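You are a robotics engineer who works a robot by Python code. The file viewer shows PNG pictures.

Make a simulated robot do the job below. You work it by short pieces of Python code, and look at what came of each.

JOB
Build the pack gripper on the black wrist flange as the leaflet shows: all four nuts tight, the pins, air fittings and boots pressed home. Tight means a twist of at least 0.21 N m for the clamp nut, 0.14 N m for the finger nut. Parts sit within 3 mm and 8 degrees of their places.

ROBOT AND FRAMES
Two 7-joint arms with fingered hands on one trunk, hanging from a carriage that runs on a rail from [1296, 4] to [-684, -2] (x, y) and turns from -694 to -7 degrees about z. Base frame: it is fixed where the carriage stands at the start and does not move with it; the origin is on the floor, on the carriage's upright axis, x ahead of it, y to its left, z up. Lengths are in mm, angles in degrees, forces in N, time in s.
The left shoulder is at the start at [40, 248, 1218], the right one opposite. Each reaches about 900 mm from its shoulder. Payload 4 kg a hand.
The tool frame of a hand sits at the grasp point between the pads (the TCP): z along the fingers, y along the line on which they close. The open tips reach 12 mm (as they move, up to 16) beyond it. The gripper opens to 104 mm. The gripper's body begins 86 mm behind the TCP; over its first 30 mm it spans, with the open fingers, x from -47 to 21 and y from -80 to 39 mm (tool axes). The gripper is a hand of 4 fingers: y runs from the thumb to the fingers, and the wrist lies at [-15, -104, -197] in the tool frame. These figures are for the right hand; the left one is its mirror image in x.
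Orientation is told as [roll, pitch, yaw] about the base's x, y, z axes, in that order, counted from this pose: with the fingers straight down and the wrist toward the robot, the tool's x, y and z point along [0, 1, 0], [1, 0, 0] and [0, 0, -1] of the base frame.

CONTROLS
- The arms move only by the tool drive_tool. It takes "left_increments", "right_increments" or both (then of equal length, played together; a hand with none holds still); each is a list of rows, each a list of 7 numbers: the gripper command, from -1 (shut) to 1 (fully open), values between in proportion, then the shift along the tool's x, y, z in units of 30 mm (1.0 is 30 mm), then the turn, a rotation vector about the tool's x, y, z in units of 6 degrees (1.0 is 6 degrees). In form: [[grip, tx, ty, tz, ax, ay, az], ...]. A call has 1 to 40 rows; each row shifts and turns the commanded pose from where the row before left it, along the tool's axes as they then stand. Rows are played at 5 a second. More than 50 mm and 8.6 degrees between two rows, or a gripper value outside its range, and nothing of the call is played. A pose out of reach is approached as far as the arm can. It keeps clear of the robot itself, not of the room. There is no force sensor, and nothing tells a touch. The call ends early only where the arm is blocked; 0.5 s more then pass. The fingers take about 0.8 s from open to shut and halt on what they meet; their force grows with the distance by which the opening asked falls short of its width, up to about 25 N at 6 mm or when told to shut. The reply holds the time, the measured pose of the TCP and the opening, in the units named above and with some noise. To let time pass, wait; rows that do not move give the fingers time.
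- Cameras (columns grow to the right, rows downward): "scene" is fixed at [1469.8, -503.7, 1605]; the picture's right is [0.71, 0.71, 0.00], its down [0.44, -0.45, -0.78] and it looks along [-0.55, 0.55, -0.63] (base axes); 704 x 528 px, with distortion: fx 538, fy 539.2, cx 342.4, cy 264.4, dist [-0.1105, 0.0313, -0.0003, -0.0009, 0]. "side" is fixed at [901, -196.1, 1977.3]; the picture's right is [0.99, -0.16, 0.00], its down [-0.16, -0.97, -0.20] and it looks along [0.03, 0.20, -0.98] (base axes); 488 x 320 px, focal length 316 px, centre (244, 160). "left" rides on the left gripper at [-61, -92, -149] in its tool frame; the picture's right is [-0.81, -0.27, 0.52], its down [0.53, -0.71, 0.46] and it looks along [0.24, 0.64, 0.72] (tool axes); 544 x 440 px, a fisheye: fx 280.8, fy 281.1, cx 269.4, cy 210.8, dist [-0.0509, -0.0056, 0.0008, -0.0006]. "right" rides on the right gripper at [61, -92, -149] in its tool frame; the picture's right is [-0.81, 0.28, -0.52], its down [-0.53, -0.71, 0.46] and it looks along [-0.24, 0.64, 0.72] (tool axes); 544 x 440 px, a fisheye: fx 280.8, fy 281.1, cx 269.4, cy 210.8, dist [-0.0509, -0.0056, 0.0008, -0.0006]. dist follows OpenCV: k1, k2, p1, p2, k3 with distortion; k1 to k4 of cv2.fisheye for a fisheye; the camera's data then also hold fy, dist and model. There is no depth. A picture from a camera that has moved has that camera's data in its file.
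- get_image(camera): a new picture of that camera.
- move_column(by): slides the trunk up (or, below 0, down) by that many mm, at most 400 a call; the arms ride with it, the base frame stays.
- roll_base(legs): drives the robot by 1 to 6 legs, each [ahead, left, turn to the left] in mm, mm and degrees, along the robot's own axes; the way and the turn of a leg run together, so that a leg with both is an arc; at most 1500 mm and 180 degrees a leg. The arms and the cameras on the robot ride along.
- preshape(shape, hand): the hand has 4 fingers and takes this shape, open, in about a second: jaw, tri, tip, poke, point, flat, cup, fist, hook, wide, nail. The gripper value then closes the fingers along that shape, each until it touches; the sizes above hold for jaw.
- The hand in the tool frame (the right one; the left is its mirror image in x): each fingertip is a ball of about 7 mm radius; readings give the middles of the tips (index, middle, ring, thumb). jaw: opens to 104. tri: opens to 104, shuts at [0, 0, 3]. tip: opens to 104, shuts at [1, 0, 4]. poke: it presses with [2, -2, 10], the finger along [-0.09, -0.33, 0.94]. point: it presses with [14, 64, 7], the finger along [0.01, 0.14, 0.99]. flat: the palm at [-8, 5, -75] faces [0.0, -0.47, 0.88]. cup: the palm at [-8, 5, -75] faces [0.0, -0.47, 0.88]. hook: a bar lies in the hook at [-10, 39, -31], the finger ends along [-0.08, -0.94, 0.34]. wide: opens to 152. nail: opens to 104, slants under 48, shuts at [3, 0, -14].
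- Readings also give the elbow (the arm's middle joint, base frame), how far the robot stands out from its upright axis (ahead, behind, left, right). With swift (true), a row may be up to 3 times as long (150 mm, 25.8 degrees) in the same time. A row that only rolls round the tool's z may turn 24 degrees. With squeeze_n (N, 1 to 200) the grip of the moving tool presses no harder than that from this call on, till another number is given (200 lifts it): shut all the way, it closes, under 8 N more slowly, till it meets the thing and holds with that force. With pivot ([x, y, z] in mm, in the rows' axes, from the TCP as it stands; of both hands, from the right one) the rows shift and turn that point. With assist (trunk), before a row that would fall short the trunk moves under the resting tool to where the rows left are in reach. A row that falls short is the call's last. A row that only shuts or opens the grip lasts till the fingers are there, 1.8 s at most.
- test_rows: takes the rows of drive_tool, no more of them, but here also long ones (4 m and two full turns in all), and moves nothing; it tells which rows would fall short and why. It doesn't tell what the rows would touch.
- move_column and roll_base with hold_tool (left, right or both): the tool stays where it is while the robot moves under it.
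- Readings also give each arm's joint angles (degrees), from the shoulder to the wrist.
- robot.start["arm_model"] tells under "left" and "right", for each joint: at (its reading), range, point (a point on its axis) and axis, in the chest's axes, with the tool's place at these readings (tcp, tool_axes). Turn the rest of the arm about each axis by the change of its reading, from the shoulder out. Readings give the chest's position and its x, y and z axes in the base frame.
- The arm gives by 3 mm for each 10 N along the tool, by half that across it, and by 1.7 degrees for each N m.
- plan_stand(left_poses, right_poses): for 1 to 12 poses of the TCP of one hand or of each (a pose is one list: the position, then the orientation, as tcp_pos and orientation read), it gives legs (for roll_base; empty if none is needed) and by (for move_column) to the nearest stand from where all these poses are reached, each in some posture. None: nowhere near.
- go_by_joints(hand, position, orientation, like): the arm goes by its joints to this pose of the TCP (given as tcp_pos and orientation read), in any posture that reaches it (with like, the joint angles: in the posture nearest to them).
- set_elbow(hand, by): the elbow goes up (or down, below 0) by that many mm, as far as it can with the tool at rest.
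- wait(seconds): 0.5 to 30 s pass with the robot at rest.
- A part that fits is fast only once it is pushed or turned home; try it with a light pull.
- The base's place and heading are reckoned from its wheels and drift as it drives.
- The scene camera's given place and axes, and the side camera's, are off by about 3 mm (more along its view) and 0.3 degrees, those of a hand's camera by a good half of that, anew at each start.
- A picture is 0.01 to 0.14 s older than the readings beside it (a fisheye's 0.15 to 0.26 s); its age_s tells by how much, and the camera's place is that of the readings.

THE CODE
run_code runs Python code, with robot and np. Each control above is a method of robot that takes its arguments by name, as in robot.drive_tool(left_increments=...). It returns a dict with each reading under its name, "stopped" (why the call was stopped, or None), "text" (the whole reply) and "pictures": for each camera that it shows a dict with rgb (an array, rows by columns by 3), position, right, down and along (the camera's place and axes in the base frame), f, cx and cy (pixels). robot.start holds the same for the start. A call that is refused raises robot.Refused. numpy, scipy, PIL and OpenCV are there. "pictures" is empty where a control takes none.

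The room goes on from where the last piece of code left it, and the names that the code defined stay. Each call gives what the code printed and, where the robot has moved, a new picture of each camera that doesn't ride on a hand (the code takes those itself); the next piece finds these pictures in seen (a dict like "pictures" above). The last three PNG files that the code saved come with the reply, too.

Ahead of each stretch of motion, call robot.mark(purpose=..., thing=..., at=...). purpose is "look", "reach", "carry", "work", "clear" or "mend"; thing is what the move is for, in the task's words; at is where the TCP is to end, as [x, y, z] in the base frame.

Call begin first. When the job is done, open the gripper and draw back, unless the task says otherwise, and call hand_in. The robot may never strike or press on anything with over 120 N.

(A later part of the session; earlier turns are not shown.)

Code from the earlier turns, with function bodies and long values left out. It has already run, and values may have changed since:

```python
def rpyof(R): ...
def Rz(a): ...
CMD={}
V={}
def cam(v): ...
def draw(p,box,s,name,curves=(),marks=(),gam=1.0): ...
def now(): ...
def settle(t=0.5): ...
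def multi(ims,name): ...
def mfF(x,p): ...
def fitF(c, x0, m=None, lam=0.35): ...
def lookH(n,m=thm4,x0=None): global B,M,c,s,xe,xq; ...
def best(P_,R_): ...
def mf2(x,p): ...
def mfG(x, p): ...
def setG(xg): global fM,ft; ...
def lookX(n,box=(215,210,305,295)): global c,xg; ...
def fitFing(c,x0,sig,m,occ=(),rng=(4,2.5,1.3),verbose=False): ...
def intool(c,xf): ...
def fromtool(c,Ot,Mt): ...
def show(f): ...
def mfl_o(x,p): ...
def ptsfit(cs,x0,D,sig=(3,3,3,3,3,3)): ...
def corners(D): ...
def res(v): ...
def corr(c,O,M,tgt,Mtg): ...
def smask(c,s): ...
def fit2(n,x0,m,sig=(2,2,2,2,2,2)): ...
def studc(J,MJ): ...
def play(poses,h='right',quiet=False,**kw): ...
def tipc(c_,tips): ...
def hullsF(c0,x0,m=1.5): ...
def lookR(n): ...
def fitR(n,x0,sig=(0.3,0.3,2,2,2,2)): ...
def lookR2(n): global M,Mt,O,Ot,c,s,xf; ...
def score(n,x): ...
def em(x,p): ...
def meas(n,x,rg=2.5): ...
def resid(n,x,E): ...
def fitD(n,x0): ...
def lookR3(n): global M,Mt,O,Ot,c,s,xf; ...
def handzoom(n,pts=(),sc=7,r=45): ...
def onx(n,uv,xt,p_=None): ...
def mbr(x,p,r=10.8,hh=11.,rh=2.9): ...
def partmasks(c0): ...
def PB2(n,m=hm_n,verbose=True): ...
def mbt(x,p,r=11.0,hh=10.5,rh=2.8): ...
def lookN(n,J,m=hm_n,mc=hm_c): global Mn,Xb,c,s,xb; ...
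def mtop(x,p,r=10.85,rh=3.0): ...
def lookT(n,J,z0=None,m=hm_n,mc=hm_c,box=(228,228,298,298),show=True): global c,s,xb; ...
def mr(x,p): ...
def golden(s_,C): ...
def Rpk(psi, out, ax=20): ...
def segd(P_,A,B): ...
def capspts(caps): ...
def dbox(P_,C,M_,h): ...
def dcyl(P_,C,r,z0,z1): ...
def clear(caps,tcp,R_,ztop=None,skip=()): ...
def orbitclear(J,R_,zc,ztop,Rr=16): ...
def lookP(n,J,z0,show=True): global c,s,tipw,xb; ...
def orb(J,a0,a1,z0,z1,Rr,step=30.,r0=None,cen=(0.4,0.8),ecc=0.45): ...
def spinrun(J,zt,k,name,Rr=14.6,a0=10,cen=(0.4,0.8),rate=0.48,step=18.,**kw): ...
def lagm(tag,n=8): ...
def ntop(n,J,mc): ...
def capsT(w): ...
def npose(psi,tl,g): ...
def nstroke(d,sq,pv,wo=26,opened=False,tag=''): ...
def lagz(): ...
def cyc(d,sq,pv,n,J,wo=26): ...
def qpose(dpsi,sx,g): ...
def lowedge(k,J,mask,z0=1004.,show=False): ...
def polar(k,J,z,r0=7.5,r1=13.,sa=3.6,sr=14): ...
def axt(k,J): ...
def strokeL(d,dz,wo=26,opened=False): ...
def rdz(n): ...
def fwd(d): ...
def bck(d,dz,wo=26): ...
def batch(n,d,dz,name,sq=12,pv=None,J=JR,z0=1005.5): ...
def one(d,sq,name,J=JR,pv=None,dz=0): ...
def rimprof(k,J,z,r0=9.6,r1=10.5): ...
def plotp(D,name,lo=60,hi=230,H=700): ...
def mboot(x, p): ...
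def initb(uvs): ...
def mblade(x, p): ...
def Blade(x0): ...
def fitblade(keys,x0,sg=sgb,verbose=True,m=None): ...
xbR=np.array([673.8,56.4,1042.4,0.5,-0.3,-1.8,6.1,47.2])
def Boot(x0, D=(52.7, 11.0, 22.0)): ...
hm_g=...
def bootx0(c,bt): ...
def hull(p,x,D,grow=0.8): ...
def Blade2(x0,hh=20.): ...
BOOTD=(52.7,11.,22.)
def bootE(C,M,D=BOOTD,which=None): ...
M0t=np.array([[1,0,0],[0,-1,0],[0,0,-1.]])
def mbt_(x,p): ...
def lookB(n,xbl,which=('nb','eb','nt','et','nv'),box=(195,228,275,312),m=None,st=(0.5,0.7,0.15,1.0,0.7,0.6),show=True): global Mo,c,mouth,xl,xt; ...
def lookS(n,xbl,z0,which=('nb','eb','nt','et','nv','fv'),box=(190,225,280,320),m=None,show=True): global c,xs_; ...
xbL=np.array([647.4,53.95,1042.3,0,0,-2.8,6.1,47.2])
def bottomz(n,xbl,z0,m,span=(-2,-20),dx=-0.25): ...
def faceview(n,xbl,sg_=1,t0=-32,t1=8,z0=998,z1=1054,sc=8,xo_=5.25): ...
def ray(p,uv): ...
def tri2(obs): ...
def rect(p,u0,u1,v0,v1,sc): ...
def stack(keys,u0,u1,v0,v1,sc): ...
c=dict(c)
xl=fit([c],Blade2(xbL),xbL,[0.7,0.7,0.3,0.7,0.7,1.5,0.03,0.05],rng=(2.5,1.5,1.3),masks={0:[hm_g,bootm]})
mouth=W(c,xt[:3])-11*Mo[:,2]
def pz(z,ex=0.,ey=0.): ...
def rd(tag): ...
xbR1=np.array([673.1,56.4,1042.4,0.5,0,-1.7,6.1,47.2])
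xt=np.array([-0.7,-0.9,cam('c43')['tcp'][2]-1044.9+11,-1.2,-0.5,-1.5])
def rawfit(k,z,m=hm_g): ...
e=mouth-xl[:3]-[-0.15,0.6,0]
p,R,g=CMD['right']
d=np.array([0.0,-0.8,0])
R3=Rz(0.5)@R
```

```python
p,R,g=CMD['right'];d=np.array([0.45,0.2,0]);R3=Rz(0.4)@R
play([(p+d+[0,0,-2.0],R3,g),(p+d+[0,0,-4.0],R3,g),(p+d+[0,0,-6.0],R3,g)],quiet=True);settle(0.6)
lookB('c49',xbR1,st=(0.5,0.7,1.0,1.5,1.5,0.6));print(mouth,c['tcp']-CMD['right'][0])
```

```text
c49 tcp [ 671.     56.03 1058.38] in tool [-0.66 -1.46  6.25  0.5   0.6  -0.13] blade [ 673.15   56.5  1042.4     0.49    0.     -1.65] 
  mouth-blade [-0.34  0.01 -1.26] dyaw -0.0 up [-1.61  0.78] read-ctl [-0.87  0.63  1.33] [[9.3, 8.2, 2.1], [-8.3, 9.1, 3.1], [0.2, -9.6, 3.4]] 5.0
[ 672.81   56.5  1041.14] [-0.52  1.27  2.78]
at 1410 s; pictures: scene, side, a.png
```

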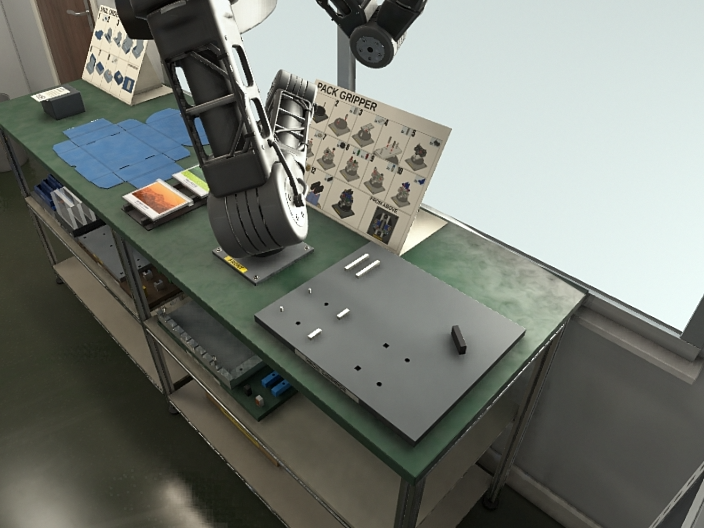

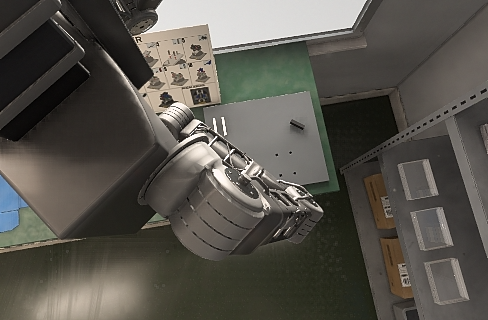

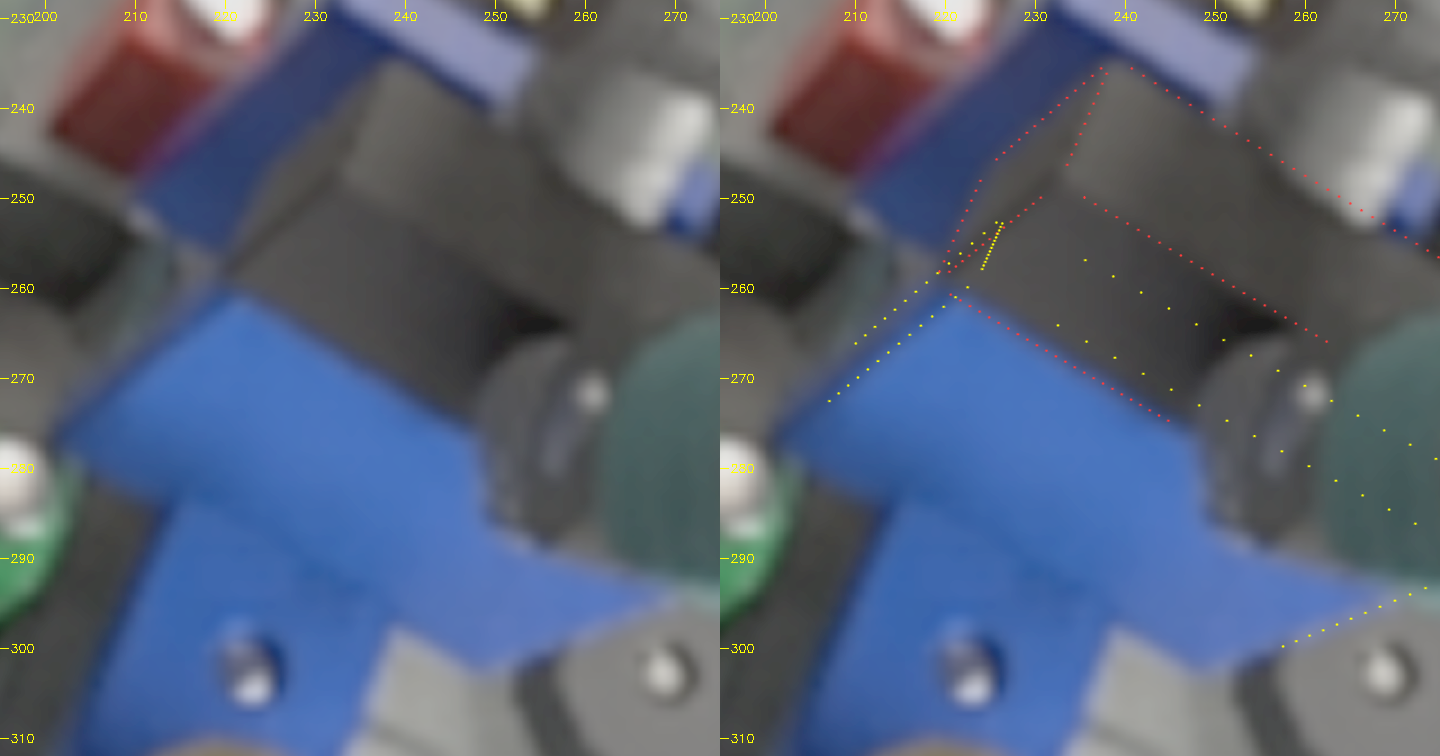

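```python
p,R,g=CMD['right'];d=np.array([0.4,0.35,0])
play([(p+[0,0,2.0],R,g),(p+d+[0,0,4.2],R,g)],quiet=True);settle(0.7)
xt[2]=5.8;xt[1]=-1.72
lookB('c50',xbR1,which=('nb','eb','nt','et','nv','ft','fv'),st=(0.7,0.7,0.1,1.5,1.5,0.8));print(mouth,c['tcp']-CMD['right'][0])
```

```text
c50 tcp [ 671.18   55.76 1060.71] in tool [-0.85 -2.06  5.8   3.27 -0.05 -0.28] blade [ 673.11   56.37 1042.4     0.51   -0.01   -1.6 ] 
  mouth-blade [1.02 0.15 1.55] dyaw 0.1 up [-4.41  0.2 ] read-ctl [-0.12 -0.4   0.57] [[8.6, 9.1, 3.6], [-8.3, 9.1, 3.1], [0.7, -9.7, 1.8]] 6.7
[ 674.13   56.52 1043.95] [-0.74  0.66  0.91]
at 1412 s; pictures: scene, side, a.png
```

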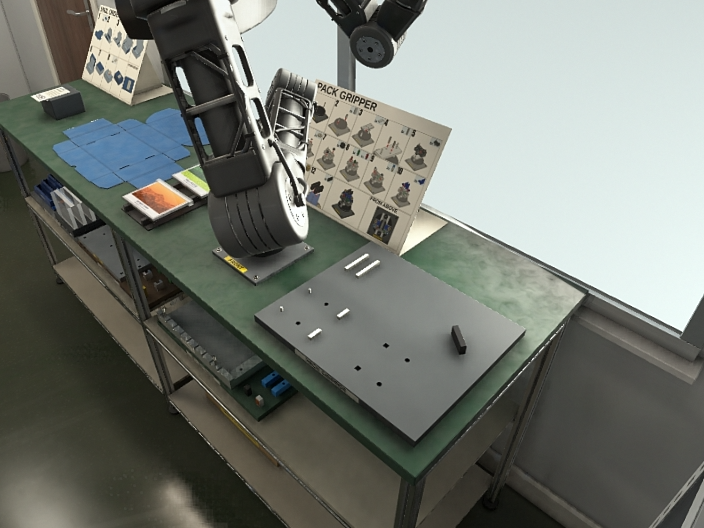

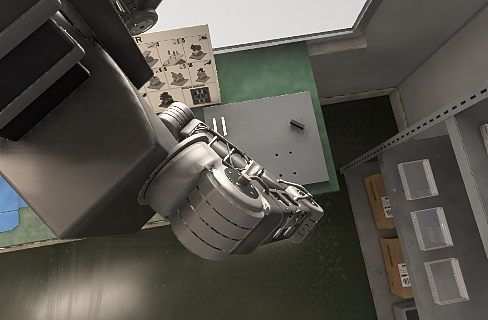

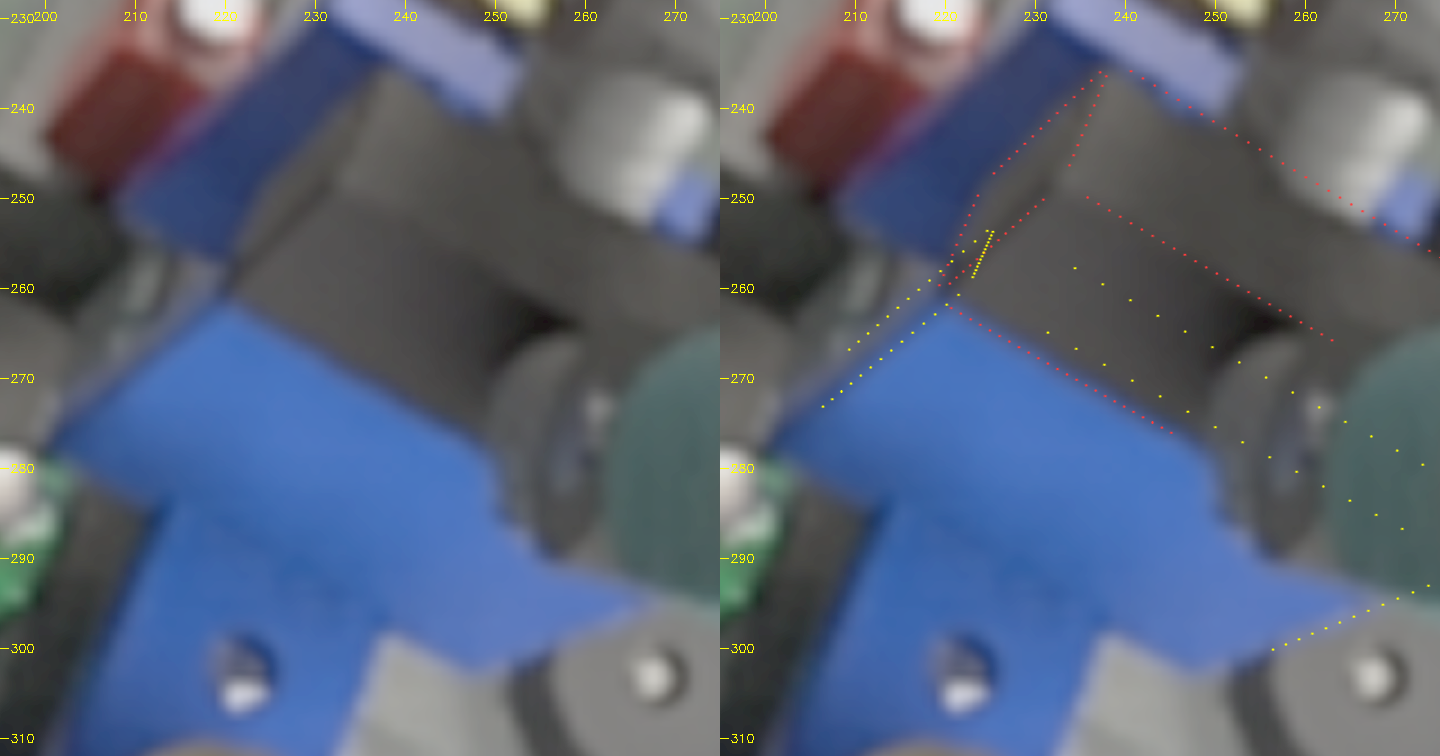

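```python
p,R,g=CMD['right'];d=np.array([-0.85,0.1,0])
play([(p+d+[0,0,-1.4],R,g)],quiet=True);settle(0.6)
lookB('c51',xbR1,which=('nb','eb','nt','et','nv','ft','fv'),st=(0.7,0.7,0.1,1.5,1.5,0.8),show=False);print(mouth,c['tcp']-CMD['right'][0])
e=mouth-[673.25,56.7,0];p,R,g=CMD['right'];d=-0.7*np.array([e[0],e[1],0]);print(d)
play([(p+d+[0,0,-1.6],R,g),(p+d+[0,0,-3.6],R,g)],quiet=True);settle(0.6)
lookB('c52',xbR1,st=(0.5,0.7,1.0,1.5,1.5,0.6));print(mouth,c['tcp']-CMD['right'][0])
```

```text
c51 tcp [ 670.13   56.55 1059.91] in tool [-0.94 -1.93  5.79  3.2   0.37 -0.63] blade [ 673.07   56.37 1042.4     0.55   -0.02   -1.77] 
  mouth-blade [-0.12  0.94  0.76] dyaw 0.6 up [-4.39  0.65] read-ctl [-0.09 -0.92  0.46] [[8.6, 9.1, 3.6], [-8.3, 9.1, 3.1], [-0.7, -9.2, 2.0]] 6.8
[ 672.95   57.31 1043.16] [-0.94  1.34  1.51]
[ 0.21 -0.43 -0.  ]
c52 tcp [ 670.84   56.24 1057.33] in tool [-1.38 -1.66  5.51 -0.65  0.64 -0.63] blade [ 673.11   56.38 1042.4     0.55   -0.03   -1.63] 
  mouth-blade [-0.46  1.04 -1.57] dyaw 0.5 up [-0.48  0.76] read-ctl [ 0.7  -0.28  1.54] [[7.9, 8.3, 3.5], [-8.3, 9.1, 3.1], [0.5, -10.2, 1.4]] 7.1
[ 672.65   57.42 1040.83] [-0.44  1.46  2.53]
at 1414 s; pictures: scene, side, a.png
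```

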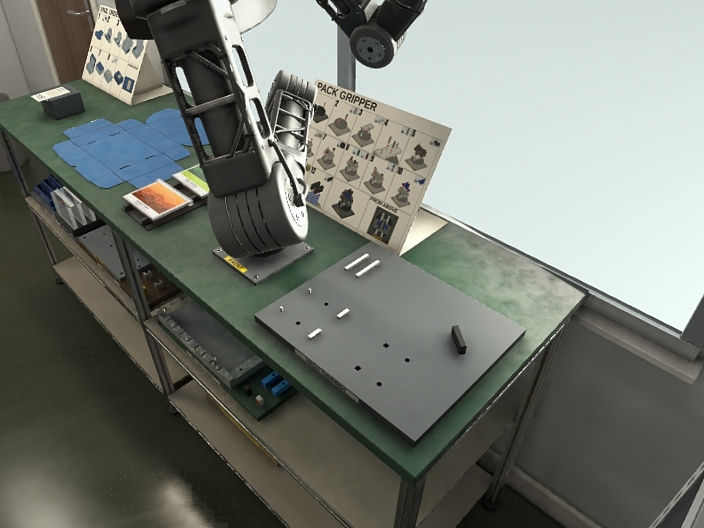

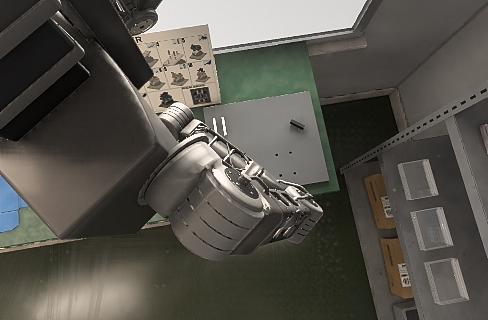

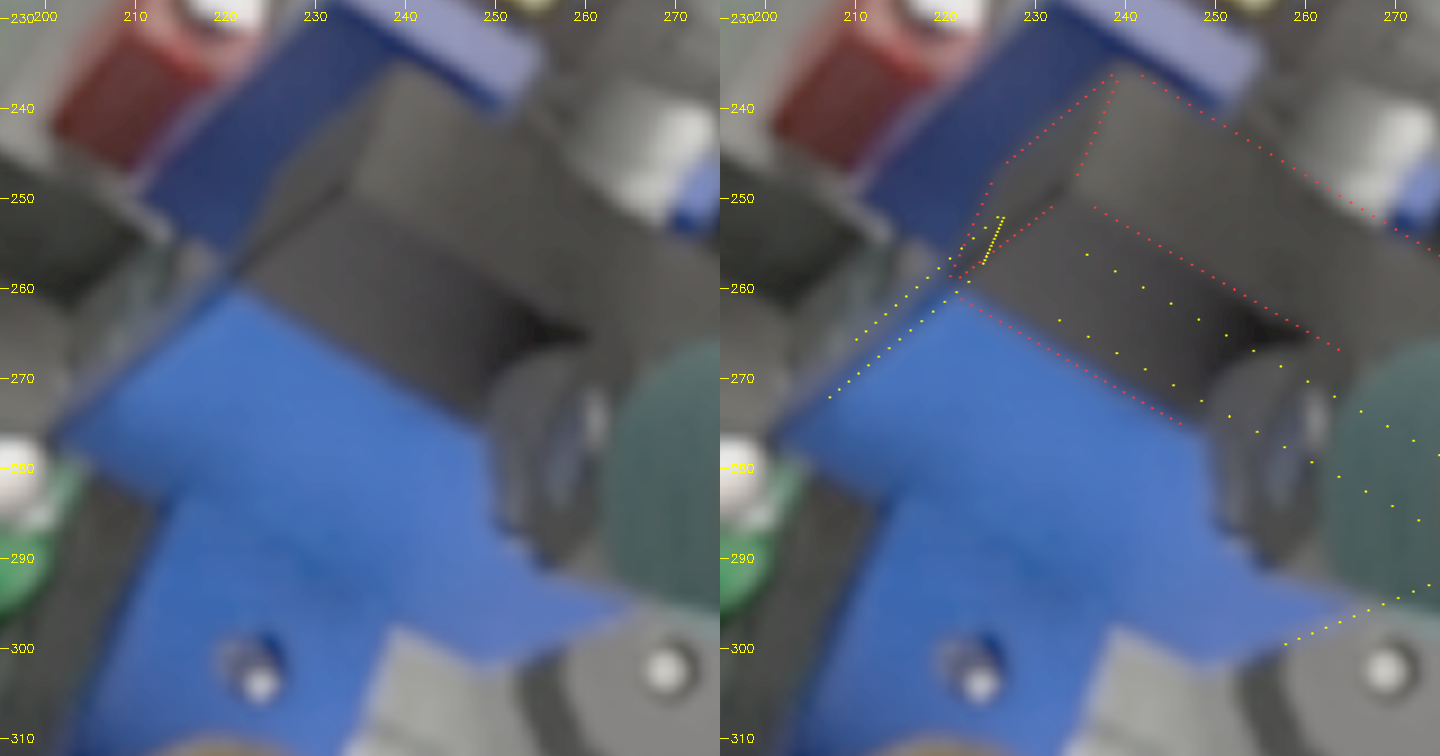

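```python
xq=np.array([673.25,56.5,1042.3,0,0,-1.7,6.1,47.2])   # boot centre assumed 673.0
for k in ('c46','c47','c49','c52'):
    a=[bottomz(k,xq,1042.3,hm_g,span=sp)-22-1042.3 for sp in ((-2,-8),(-8,-14),(-14,-20))];print(k,np.round(a,2),'-> x off',np.round(-0.56*np.array(a),2))
for k in ('c13','c19','c24','c25','c33','c39','c40','c43'):
    a=[bottomz(k,xbL,1022.3,hm_g,span=sp)-22-1022.3 for sp in ((-2,-8),(-8,-14),(-14,-20))];print(k,np.round(a,2),'-> x off',np.round(-0.53*np.array(a),2))
multi([faceview(k,xq,z0=1015,z1=1070,t1=28,sc=6) for k in ('c46','c47','c49','c52')],'a.png')
multi([faceview(k,xbL,z0=1015,z1=1070,t1=28,sc=6) for k in ('c6','c17','c31','c18')],'b.png')
```

```text
c46 [ 0.39 -0.09 -0.53] -> x off [-0.22  0.05  0.3 ]
c47 [1.29 0.75 0.27] -> x off [-0.72 -0.42 -0.15]
c49 [ 0.24 -0.24 -0.66] -> x off [-0.13  0.13  0.37]
c52 [-0.01 -0.4  -0.72] -> x off [0.01 0.22 0.4 ]
c13 [0.79 0.84 1.16] -> x off [-0.42 -0.45 -0.61]
c19 [1.07 0.94 0.83] -> x off [-0.57 -0.5  -0.44]
c24 [ 0.21 -0.12  0.12] -> x off [-0.11  0.06 -0.06]
c25 [-0.01 -0.27  0.01] -> x off [ 0.01  0.14 -0.01]
c33 [1.07 0.8  1.22] -> x off [-0.57 -0.42 -0.65]
c39 [-0.33 -0.47 -0.05] -> x off [0.17 0.25 0.03]
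c40 [-1.22 -0.93 -0.96] -> x off [0.65 0.49 0.51]
c43 [-0.44 -0.61 -0.39] -> x off [0.23 0.32 0.21]
at 1414 s; pictures: a.png, b.png
```

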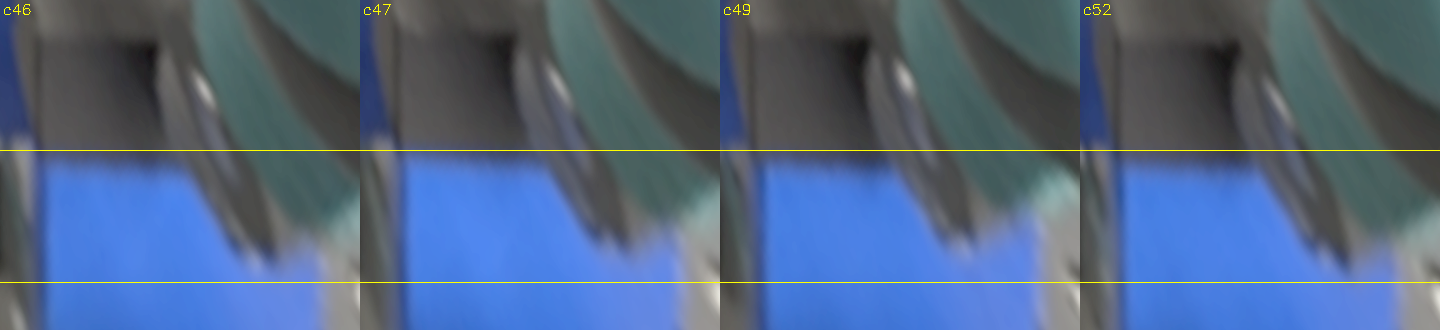

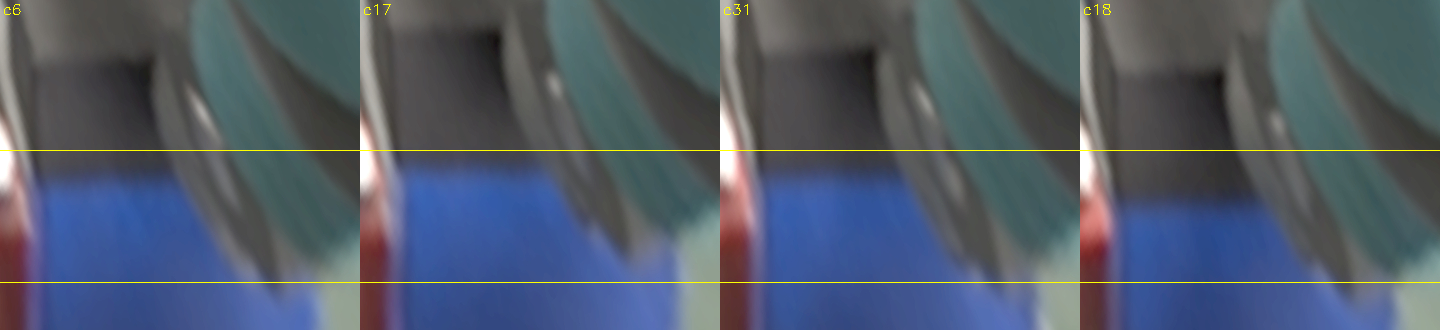

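```python
def slope(k,xb_,z0):
    a=[bottomz(k,np.r_[xb_[:5],-2.0,6.1,47.2],z0,hm_g,span=sp) for sp in ((-2,-8),(-8,-14),(-14,-20))];return np.round(np.degrees((a[0]-a[2])/12),1),np.round(a,1)
for k,z in (('c4',1045.5),('c5',1043.5),('c6',1039),('c7',1033),('c8',1028),('c16',1050),('c17',1041),('c18',1034),('c29',1044),('c30',1044.5),('c31',1039.5),('c32',1027),('c43',1022)): print(k,slope(k,xbL,z),rpyof(cam(k)['R']))
for k,z in (('c44',1047),('c45',1045),('c46',1042),('c47',1043),('c48',1046),('c49',1042),('c50',1042),('c51',1043),('c52',1042)): print(k,slope(k,xq,z),rpyof(cam(k)['R']))
multi([draw(cam(k),(212,232,262,282),7,'b.png',[],gam=0.5) for k in ('c18','c31','c45','c52')],'b.png')
```

```text
c4 (np.float64(2.6), array([1066.9, 1066.5, 1066.4])) [ -0.09   0.31 176.09]
c5 (np.float64(3.1), array([1066. , 1065.6, 1065.4])) [ -0.1    0.52 176.09]
c6 (np.float64(-0.4), array([1061.6, 1061.9, 1061.6])) [ -0.1    0.34 176.09]
c7 (np.float64(-0.9), array([1055.3, 1055.3, 1055.5])) [ -0.08   0.36 176.08]
c8 (np.float64(-2.5), array([1050. , 1050.2, 1050.5])) [ -0.15   0.36 176.11]
c16 (np.float64(2.5), array([1072.9, 1072.6, 1072.4])) [ -0.06   0.5  176.15]
c17 (np.float64(1.8), array([1063.8, 1063.6, 1063.4])) [ -0.06   0.37 176.11]
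c18 (np.float64(0.7), array([1057.7, 1057.8, 1057.5])) [ -0.03   0.53 176.17]
c29 (np.float64(0.7), array([1066. , 1065.8, 1065.8])) [  1.05   1.24 176.26]
c30 (np.float64(0.5), array([1068. , 1067.7, 1067.8])) [  1.02   1.32 176.26]
c31 (np.float64(0.0), array([1062.3, 1062.5, 1062.3])) [  1.02   1.42 176.27]
c32 (np.float64(-1.0), array([1049.4, 1049.5, 1049.6])) [  0.99   1.27 176.23]
c43 (np.float64(0.4), array([1044.1, 1043.9, 1044. ])) [ -0.06  -0.08 176.8 ]
c44 (np.float64(1.0), array([1068.6, 1068.4, 1068.4])) [ -0.05   0.16 177.29]
c45 (np.float64(1.0), array([1066.8, 1066.6, 1066.6])) [  0.06   0.13 177.22]
c46 (np.float64(3.9), array([1064.5, 1064. , 1063.7])) [  0.03  -0.02 177.2 ]
c47 (np.float64(4.3), array([1065.4, 1064.9, 1064.5])) [  0.05   0.11 177.13]
c48 (np.float64(4.7), array([1068.9, 1068.4, 1068. ])) [ -0.01   0.14 177.66]
c49 (np.float64(3.8), array([1064.3, 1063.9, 1063.5])) [ -0.07   0.13 178.21]
c50 (np.float64(0.5), array([1064.1, 1064. , 1064. ])) [ -0.06   0.14 178.27]
c51 (np.float64(1.0), array([1065.7, 1065.6, 1065.5])) [ -0.04   0.22 178.19]
c52 (np.float64(2.9), array([1064.1, 1063.7, 1063.5])) [ -0.09   0.14 178.28]
at 1414 s; pictures: b.png
```

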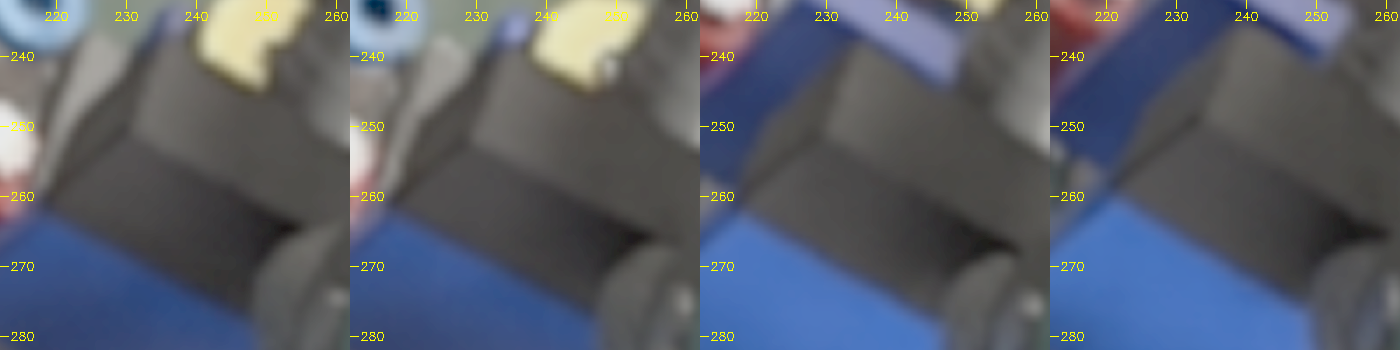

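```python
import inspect
print(CMD['right'])
print(now())
```

```text
[array([ 671.28,   54.78, 1054.8 ]), array([[-0.03, -1.  ,  0.  ],
       [-1.  ,  0.03,  0.  ],
       [ 0.  ,  0.  , -1.  ]]), np.float64(-1.0)]
(array([ 673.62,   57.48, 1058.26]), array([[-0.03, -1.  ,  0.  ],
       [-1.  ,  0.03,  0.  ],
       [-0.  , -0.  , -1.  ]]))
at 1414 s; pictures: none, as the robot has not moved
```

```python
lookB('bq0',xbR1)
print(slope('bq0',xbR1,1064.0))
from PIL import Image
Image.fromarray(cam('bq0')['rgb'].astype(np.uint8)).resize((1088,880),Image.BICUBIC).save('b.png')
print([k for k in V.keys()][-40:])
```

```text
bq0 tcp [ 670.87   56.22 1057.31] in tool [-1.43 -1.66  5.51 -0.93  0.63 -0.53] blade [ 673.11   56.44 1042.4     0.53   -0.01   -1.73] 
  mouth-blade [-0.49  1.02 -1.6 ] dyaw 0.5 up [-0.18  0.74] read-ctl [ 0.7  -0.28  1.54] [[7.9, 8.3, 3.5], [-8.3, 9.1, 3.1], [0.5, -10.2, 1.4]] 7.1
(np.float64(-1.5), array([1084.2, 1084.7, 1084.6]))
['c14', 'c15', 'c16', 'c17', 'c18', 'c19', 'c20', 'c21', 'c22', 'c23', 'c24', 'c25', 'c26', 'c27', 'c28', 'c29', 'c30', 'c31', 'c32', 'c33', 'c34', 'c35', 'c36', 'c37', 'c38', 'c39', 'c40', 'c41', 'c42', 'c43', 'c44', 'c45', 'c46', 'c47', 'c48', 'c49', 'c50', 'c51', 'c52', 'bq0']
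at 1414 s; pictures: scene, side, a.png, b.png
```

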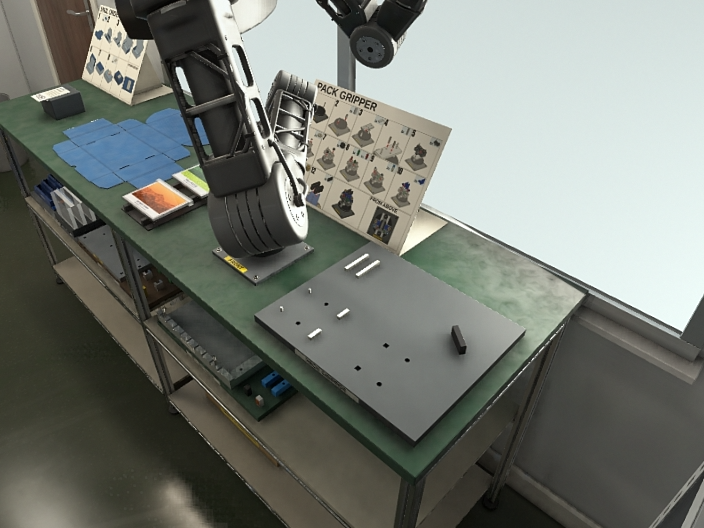

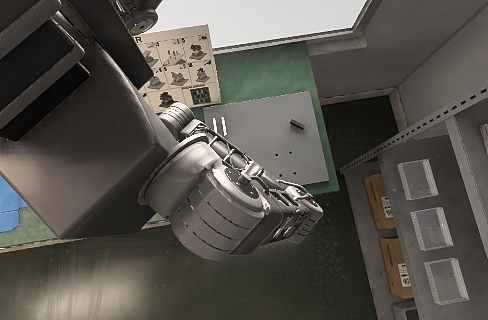

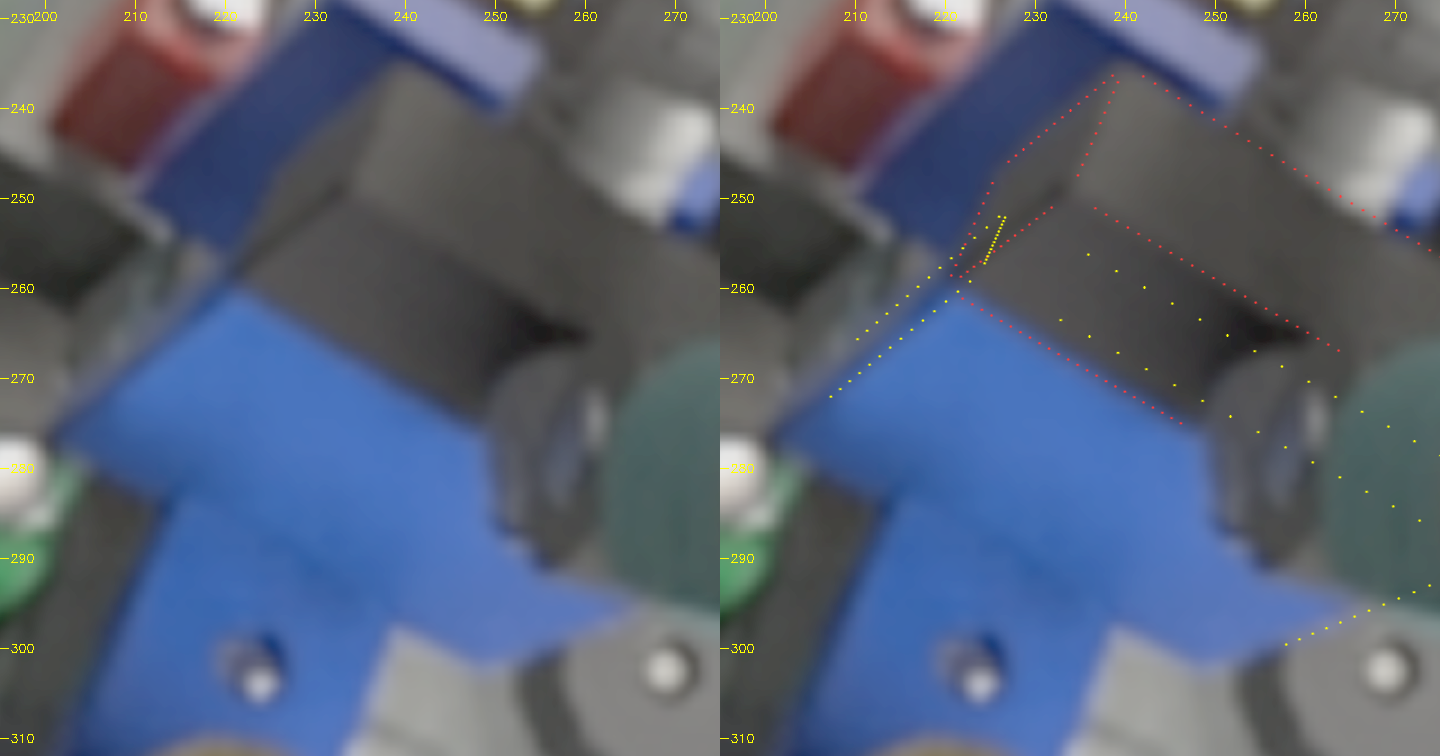

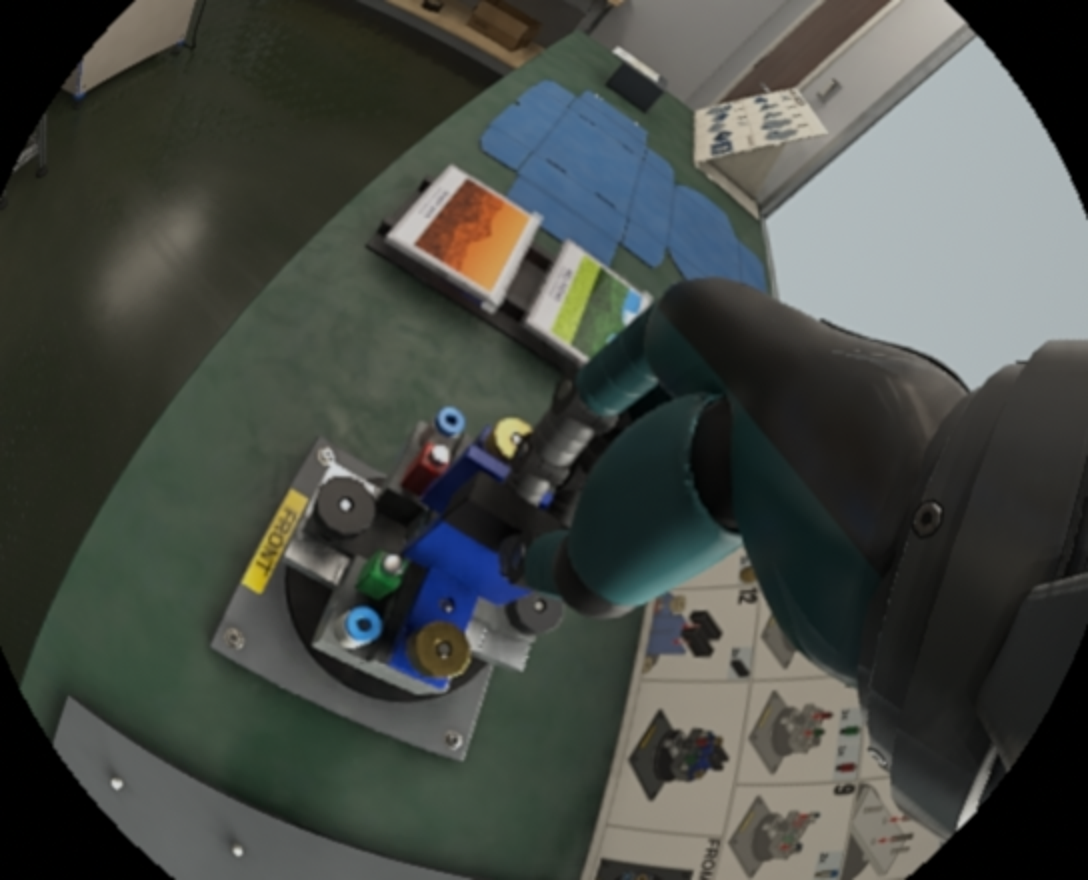

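```python
print(slope('bq0',xbR1,1041.5), xbR, xbR1, xbL)
print(M0t,BOOTD)
for k in ['c%d'%i for i in range(25,53)]+['bq0']:
    if k in V:
        cc=cam(k);print(k,np.round(cc['tcp'],2),np.round(rpyof(cc['R']),2),np.round(V[k]['cmd'][0],1),np.array(V[k]['tips'])[[0,1,3]].tolist())
```

```text
(np.float64(2.9), array([1063.7, 1063.4, 1063.1])) [ 673.8   56.4 1042.4    0.5   -0.3   -1.8    6.1   47.2] [ 673.1   56.4 1042.4    0.5    0.    -1.7    6.1   47.2] [ 647.4    53.95 1042.3     0.      0.     -2.4     6.1    47.2 ]
[[ 1.  0.  0.]
 [ 0. -1.  0.]
 [ 0.  0. -1.]] (52.7, 11.0, 22.0)
c25 [ 646.51   54.   1043.55] [  0.19   0.32 176.13] [ 647.3   52.5 1042.3] [[9.6, 11.7, 4.0], [-8.6, 12.5, 4.2], [0.5, -12.1, 3.4]]
c26 [ 646.55   53.53 1046.33] [  0.17   0.36 176.17] [ 647.3   52.5 1045.5] [[9.3, 10.5, 3.9], [-8.6, 12.5, 4.2], [0.5, -12.1, 3.4]]
c27 [ 646.17   53.48 1048.79] [  0.23   0.51 176.21] [ 647.3   52.5 1048.7] [[8.8, 10.4, 3.5], [-8.6, 12.5, 4.2], [0.5, -12.1, 3.4]]
c28 [ 646.34   53.94 1111.32] [  0.25   0.66 176.18] [ 647.3   52.5 1110.7] [[8.8, 10.4, 3.5], [-8.9, 11.8, 3.2], [0.6, -12.2, 4.3]]
c29 [ 646.5    53.81 1067.25] [  1.05   1.24 176.26] [ 647.1   52.2 1066.5] [[8.8, 10.4, 3.5], [-9.3, 11.6, 4.2], [0.1, -12.2, 2.5]]
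c30 [ 644.8    53.8  1065.72] [  1.02   1.32 176.26] [ 646.1   52.4 1064.5] [[8.8, 10.4, 3.5], [-9.3, 11.6, 4.2], [0.1, -12.2, 2.5]]
c31 [ 645.41   54.68 1060.03] [  1.02   1.42 176.27] [ 646.4   52.5 1059.1] [[8.4, 9.0, 4.5], [-9.6, 10.4, 3.8], [-0.2, -11.1, 3.0]]
c32 [ 645.8    53.26 1049.67] [  0.99   1.27 176.23] [ 647.    51.9 1048.1] [[8.6, 9.2, 4.4], [-8.1, 10.2, 2.8], [0.2, -10.8, 1.8]]
c33 [ 645.82   53.16 1049.67] [  1.     1.31 176.26] [ 647.    51.9 1048.1] [[9.2, 15.2, 3.8], [-7.8, 15.8, 3.7], [-0.7, -15.7, 3.2]]
c34 [ 647.01   53.6  1061.  ] [  0.01   0.13 176.74] [ 647.9   52.6 1060. ] [[9.4, 4.6, 3.3], [-8.7, 2.9, 2.4], [0.0, -2.0, 1.6]]
c35 [ 644.89   53.83 1054.41] [ -0.09  -0.04 176.78] [ 647.2   52.4 1048. ] [[8.0, 2.0, 3.2], [-8.5, 2.6, 2.9], [0.0, -3.6, 3.4]]
c36 [ 643.35   53.83 1054.34] [ -0.1   -0.25 176.75] [ 646.4   52.1 1044. ] [[8.6, 0.9, 3.0], [-8.9, 2.4, 2.1], [-0.9, -6.5, 2.6]]
c37 [ 642.68   53.14 1053.17] [  0.06  -0.03 176.58] [ 644.8   51.8 1040.5] [[6.6, -0.1, 2.3], [-11.8, -2.4, 1.2], [-2.6, -5.4, 2.7]]
c38 [ 643.27   55.34 1052.84] [ -0.32   0.22 176.42] [ 643.3   51.5 1037. ] [[9.3, -2.6, 1.1], [-8.8, -2.4, 0.6], [-0.2, -5.2, 3.4]]
c39 [ 646.3    53.38 1044.97] [ -0.01   0.02 176.73] [ 647.6   52.6 1042.6] [[8.1, 14.7, 4.2], [-9.2, 15.5, 4.3], [-0.2, -14.8, 1.8]]
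c40 [ 646.67   53.4  1044.52] [ -0.06   0.09 176.76] [ 647.6   52.6 1042.6] [[9.2, 12.5, 4.1], [-8.5, 12.4, 5.3], [0.0, -11.6, 3.1]]
c41 [ 646.32   53.7  1046.27] [  0.01   0.18 176.73] [ 647.6   52.6 1045.6] [[9.2, 12.5, 4.1], [-8.5, 12.4, 5.3], [0.0, -11.6, 3.1]]
c42 [ 646.44   53.64 1046.28] [ -0.01   0.13 176.74] [ 647.6   52.6 1045.6] [[9.2, 12.5, 4.1], [-8.5, 12.4, 5.3], [0.0, -11.6, 3.1]]
c43 [ 646.22   53.69 1042.85] [ -0.06  -0.08 176.8 ] [ 647.6   52.6 1039.6] [[9.0, 10.8, 4.1], [-8.1, 11.3, 4.3], [0.0, -11.6, 3.1]]
c44 [ 672.8    56.24 1070.45] [ -0.05   0.16 177.29] [ 673.4   55.  1069.1] [[9.0, 10.8, 4.1], [-9.3, 11.6, 4.4], [0.0, -11.6, 3.1]]
c45 [ 671.16   57.08 1065.34] [  0.06   0.13 177.22] [ 671.7   55.6 1063.8] [[9.0, 10.8, 4.1], [-9.3, 11.6, 4.4], [0.0, -11.6, 3.1]]
c46 [ 671.5    57.27 1061.46] [  0.03  -0.02 177.2 ] [ 671.6   55.9 1057.8] [[9.0, 10.4, 3.7], [-8.4, 9.2, 4.3], [0.2, -11.5, 3.5]]
c47 [ 670.9    56.9  1059.48] [  0.05   0.11 177.13] [ 671.1   55.4 1056.4] [[8.8, 10.0, 3.1], [-8.4, 9.2, 4.3], [0.2, -10.0, 2.8]]
c48 [ 670.26   55.65 1062.68] [ -0.01   0.14 177.66] [ 671.1   54.6 1061.6] [[7.9, 9.7, 4.2], [-7.8, 9.3, 2.9], [0.2, -9.6, 3.4]]
c49 [ 671.     56.03 1058.38] [ -0.07   0.13 178.21] [ 671.5   54.8 1055.6] [[9.3, 8.2, 2.1], [-8.3, 9.1, 3.1], [0.2, -9.6, 3.4]]
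c50 [ 671.18   55.76 1060.71] [ -0.06   0.14 178.27] [ 671.9   55.1 1059.8] [[8.6, 9.1, 3.6], [-8.3, 9.1, 3.1], [0.7, -9.7, 1.8]]
c51 [ 670.13   56.55 1059.91] [ -0.04   0.22 178.19] [ 671.1   55.2 1058.4] [[8.6, 9.1, 3.6], [-8.3, 9.1, 3.1], [-0.7, -9.2, 2.0]]
c52 [ 670.84   56.24 1057.33] [ -0.09   0.14 178.28] [ 671.3   54.8 1054.8] [[7.9, 8.3, 3.5], [-8.3, 9.1, 3.1], [0.5, -10.2, 1.4]]
bq0 [ 670.87   56.22 1057.31] [ -0.1    0.13 178.28] [ 671.3   54.8 1054.8] [[7.9, 8.3, 3.5], [-8.3, 9.1, 3.1], [0.5, -10.2, 1.4]]
at 1414 s; pictures: none, as the robot has not moved
```

```python
ks=list(V.keys());print(len(ks))
out=[]
for k in ks:
    p=V[k]
    try:
        t=p['tcp'];cm=p['cmd'][0]
    except Exception: continue
    if 995<t[2]<1030 and (abs(t[0]-611)<12 or abs(t[0]-711)<12) and t[1]<35:
        try: t2=cam(k)['tcp']
        except Exception: t2=t
        tp=np.array(p['tips'])
        print(k,np.round(t2,1),'cmd',np.round(cm,1),'dz',round(t2[2]-cm[2],1),'sep',round(tp[0,1]-tp[3,1],1))
```

```text
433
v4 [ 607.    25.5 1029.6] cmd [ 610.8   26.7 1028.2] dz 1.4 sep 19.9
v5 [ 610.3   26.4 1016.1] cmd [ 614.5   27.7 1014.8] dz 1.3 sep 19.9
v6 [ 611.9   26.5 1012.6] cmd [ 615.2   27.7 1011.2] dz 1.5 sep 17.4
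v7 [ 611.8   25.8 1012.6] cmd [ 615.3   27.5 1011.6] dz 1.0 sep 15.2
v8 [ 611.7   26.  1012.8] cmd [ 615.3   27.5 1011.6] dz 1.2 sep 18.4
v9 [ 612.7   19.7 1013.2] cmd [ 616.3   20.9 1011.6] dz 1.5 sep 18.0
v10 [ 610.4   22.2 1012.8] cmd [ 613.8   23.4 1011.6] dz 1.1 sep 43.2
v11 [ 605.6   21.7 1003.9] cmd [ 609.5   22.9 1002.9] dz 1.0 sep 40.2
v12 [ 605.7   21.7 1003.8] cmd [ 609.5   22.9 1002.9] dz 0.9 sep 20.4
v13 [ 610.2   26.  1004.9] cmd [ 614.1   27.7 1004.1] dz 0.8 sep 20.4
v14 [ 611.    27.1 1001.9] cmd [614.4  27.9 999.7] dz 2.2 sep 17.3
v15 [610.1  25.7 998.9] cmd [613.8  26.3 996.7] dz 2.2 sep 8.8
v16 [610.1  25.7 998.9] cmd [613.8  26.3 996.7] dz 2.2 sep 8.8
v17 [610.5  25.5 998.7] cmd [613.8  26.3 996.7] dz 2.0 sep 11.9
v18 [ 613.    22.4 1001.6] cmd [ 617.1   24.1 1000.2] dz 1.4 sep 12.4
v19 [613.2  23.1 999.5] cmd [616.7  24.5 997.9] dz 1.7 sep 12.4
v20 [612.9  22.7 995.8] cmd [616.4  24.2 994.3] dz 1.6 sep 12.4
v23 [611.3  24.5 996.8] cmd [616.4  24.2 993.3] dz 3.5 sep 41.2
v24 [611.2  24.3 996.8] cmd [616.4  24.2 993.3] dz 3.5 sep 41.2
v25 [605.7  14.4 999.8] cmd [610.1  16.3 997.6] dz 2.2 sep 41.2
v26 [ 605.    16.3 1000.2] cmd [609.   18.4 997.9] dz 2.3 sep 24.0
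v27 [ 609.9   25.7 1000.1] cmd [614.7  28.2 998.2] dz 2.0 sep 20.4
v28 [ 610.    25.7 1000.1] cmd [614.7  28.2 998.2] dz 2.0 sep 20.4
v29 [ 610.9   27.8 1016.8] cmd [ 614.7   29.4 1015.7] dz 1.2 sep 38.4
v30 [ 609.8   28.1 1010.4] cmd [ 614.7   28.4 1005.7] dz 4.8 sep 5.1
v31 [ 609.    27.5 1010.1] cmd [ 615.    27.9 1001.2] dz 8.9 sep 5.2
v32 [ 610.6   26.8 1001. ] cmd [615.   27.9 999.4] dz 1.7 sep 12.7
v33 [ 611.1   26.6 1003.1] cmd [ 615.    27.9 1003.2] dz -0.0 sep 12.7
v34 [ 610.4   27.1 1007.7] cmd [ 615.    27.9 1006.2] dz 1.5 sep 9.0
x12 [ 710.8   27.4 1020. ] cmd [ 712.    28.  1018.4] dz 1.5 sep 18.5
x13 [ 714.2   28.9 1009.9] cmd [ 714.2   29.7 1001.4] dz 8.4 sep 7.1
x14 [ 712.5   27.6 1000.8] cmd [713.2  28.7 999.1] dz 1.7 sep 16.9
x15 [ 712.4   27.5 1004. ] cmd [ 713.2   28.7 1004.1] dz -0.1 sep 17.5
at 1414 s; pictures: none, as the robot has not moved
```

```python
robot.mark(purpose='carry',thing='black boot',at=[672.5,56.5,1050])
p,R,g=CMD['right']
play([(p+[-1.3,-0.8,0],R,g)],quiet=True);settle(0.7)
lookB('bq1',xbR1);print(slope('bq1',xbR1,1041.5))
```

```text
bq1 tcp [ 669.67   55.04 1056.22] in tool [-1.34 -2.49  5.53 -0.03  0.81 -1.3 ] blade [ 673.19   56.58 1042.4     0.43    0.03   -1.66] 
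  mouth-blade [-0.73 -0.47 -2.69] dyaw 1.1 up [-1.17  1.04] read-ctl [ 0.5  -0.56  0.94] [[8.3, 7.3, 3.5], [-8.3, 9.1, 3.1], [0.5, -10.2, 1.4]] 7.0
(np.float64(-1.0), array([1062.2, 1062.3, 1062.4]))
at 1416 s; pictures: scene, side, a.png
```

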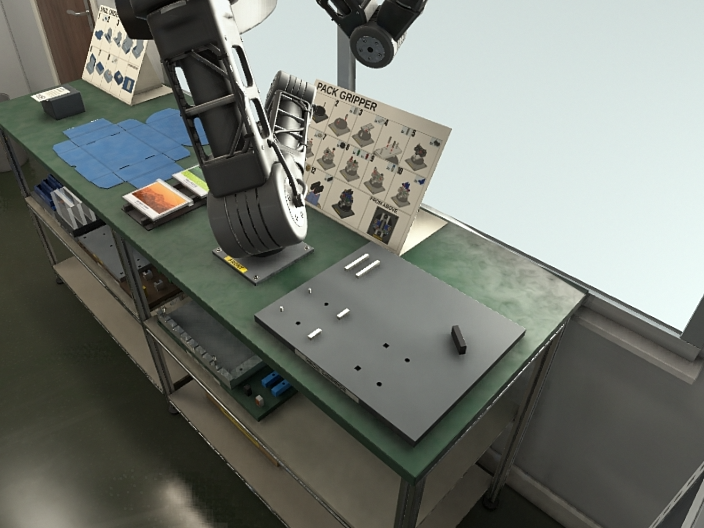

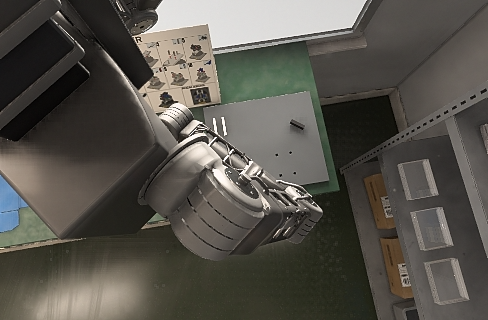

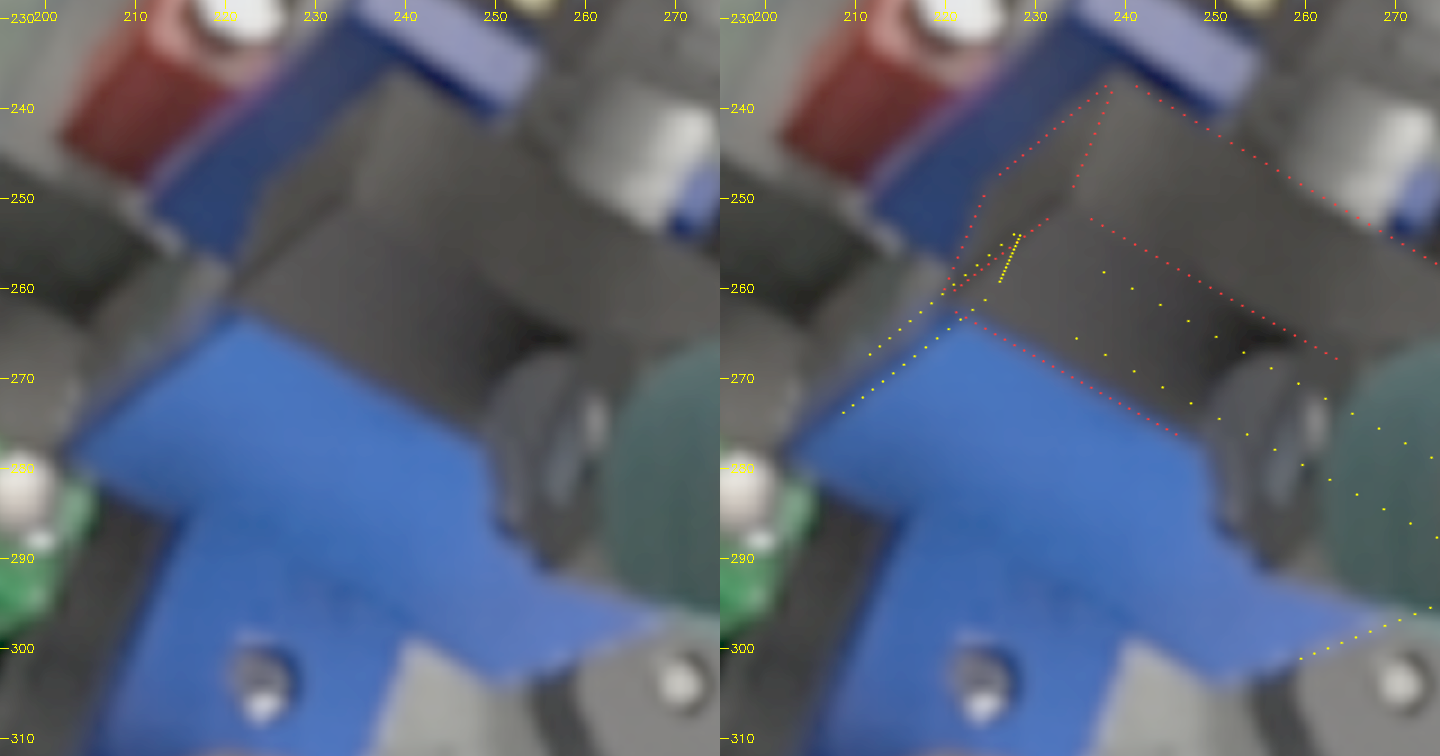

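```python
p,R,g=CMD['right']
play([(p+[0.3,0.2,-1.5],R,g),(p+[0.6,0.4,-3.2],R,g)],quiet=True);settle(0.7)
lookB('bq2',xbR1);print(slope('bq2',xbR1,1038.5))
```

```text
bq2 tcp [ 670.26   55.6  1052.9 ] in tool [-1.09 -2.24  5.53 -0.83  0.96 -1.42] blade [ 673.1    56.36 1042.4     0.47    0.01   -1.64] 
  mouth-blade [-0.47  0.05 -6.02] dyaw 1.2 up [-0.38  1.14] read-ctl [-0.55 -0.22  0.45] [[8.5, 8.2, 3.0], [-8.3, 9.1, 3.1], [0.5, -10.2, 1.4]] 7.0
(np.float64(-0.2), array([1058.7, 1058.7, 1058.7]))
at 1417 s; pictures: scene, side, a.png
```

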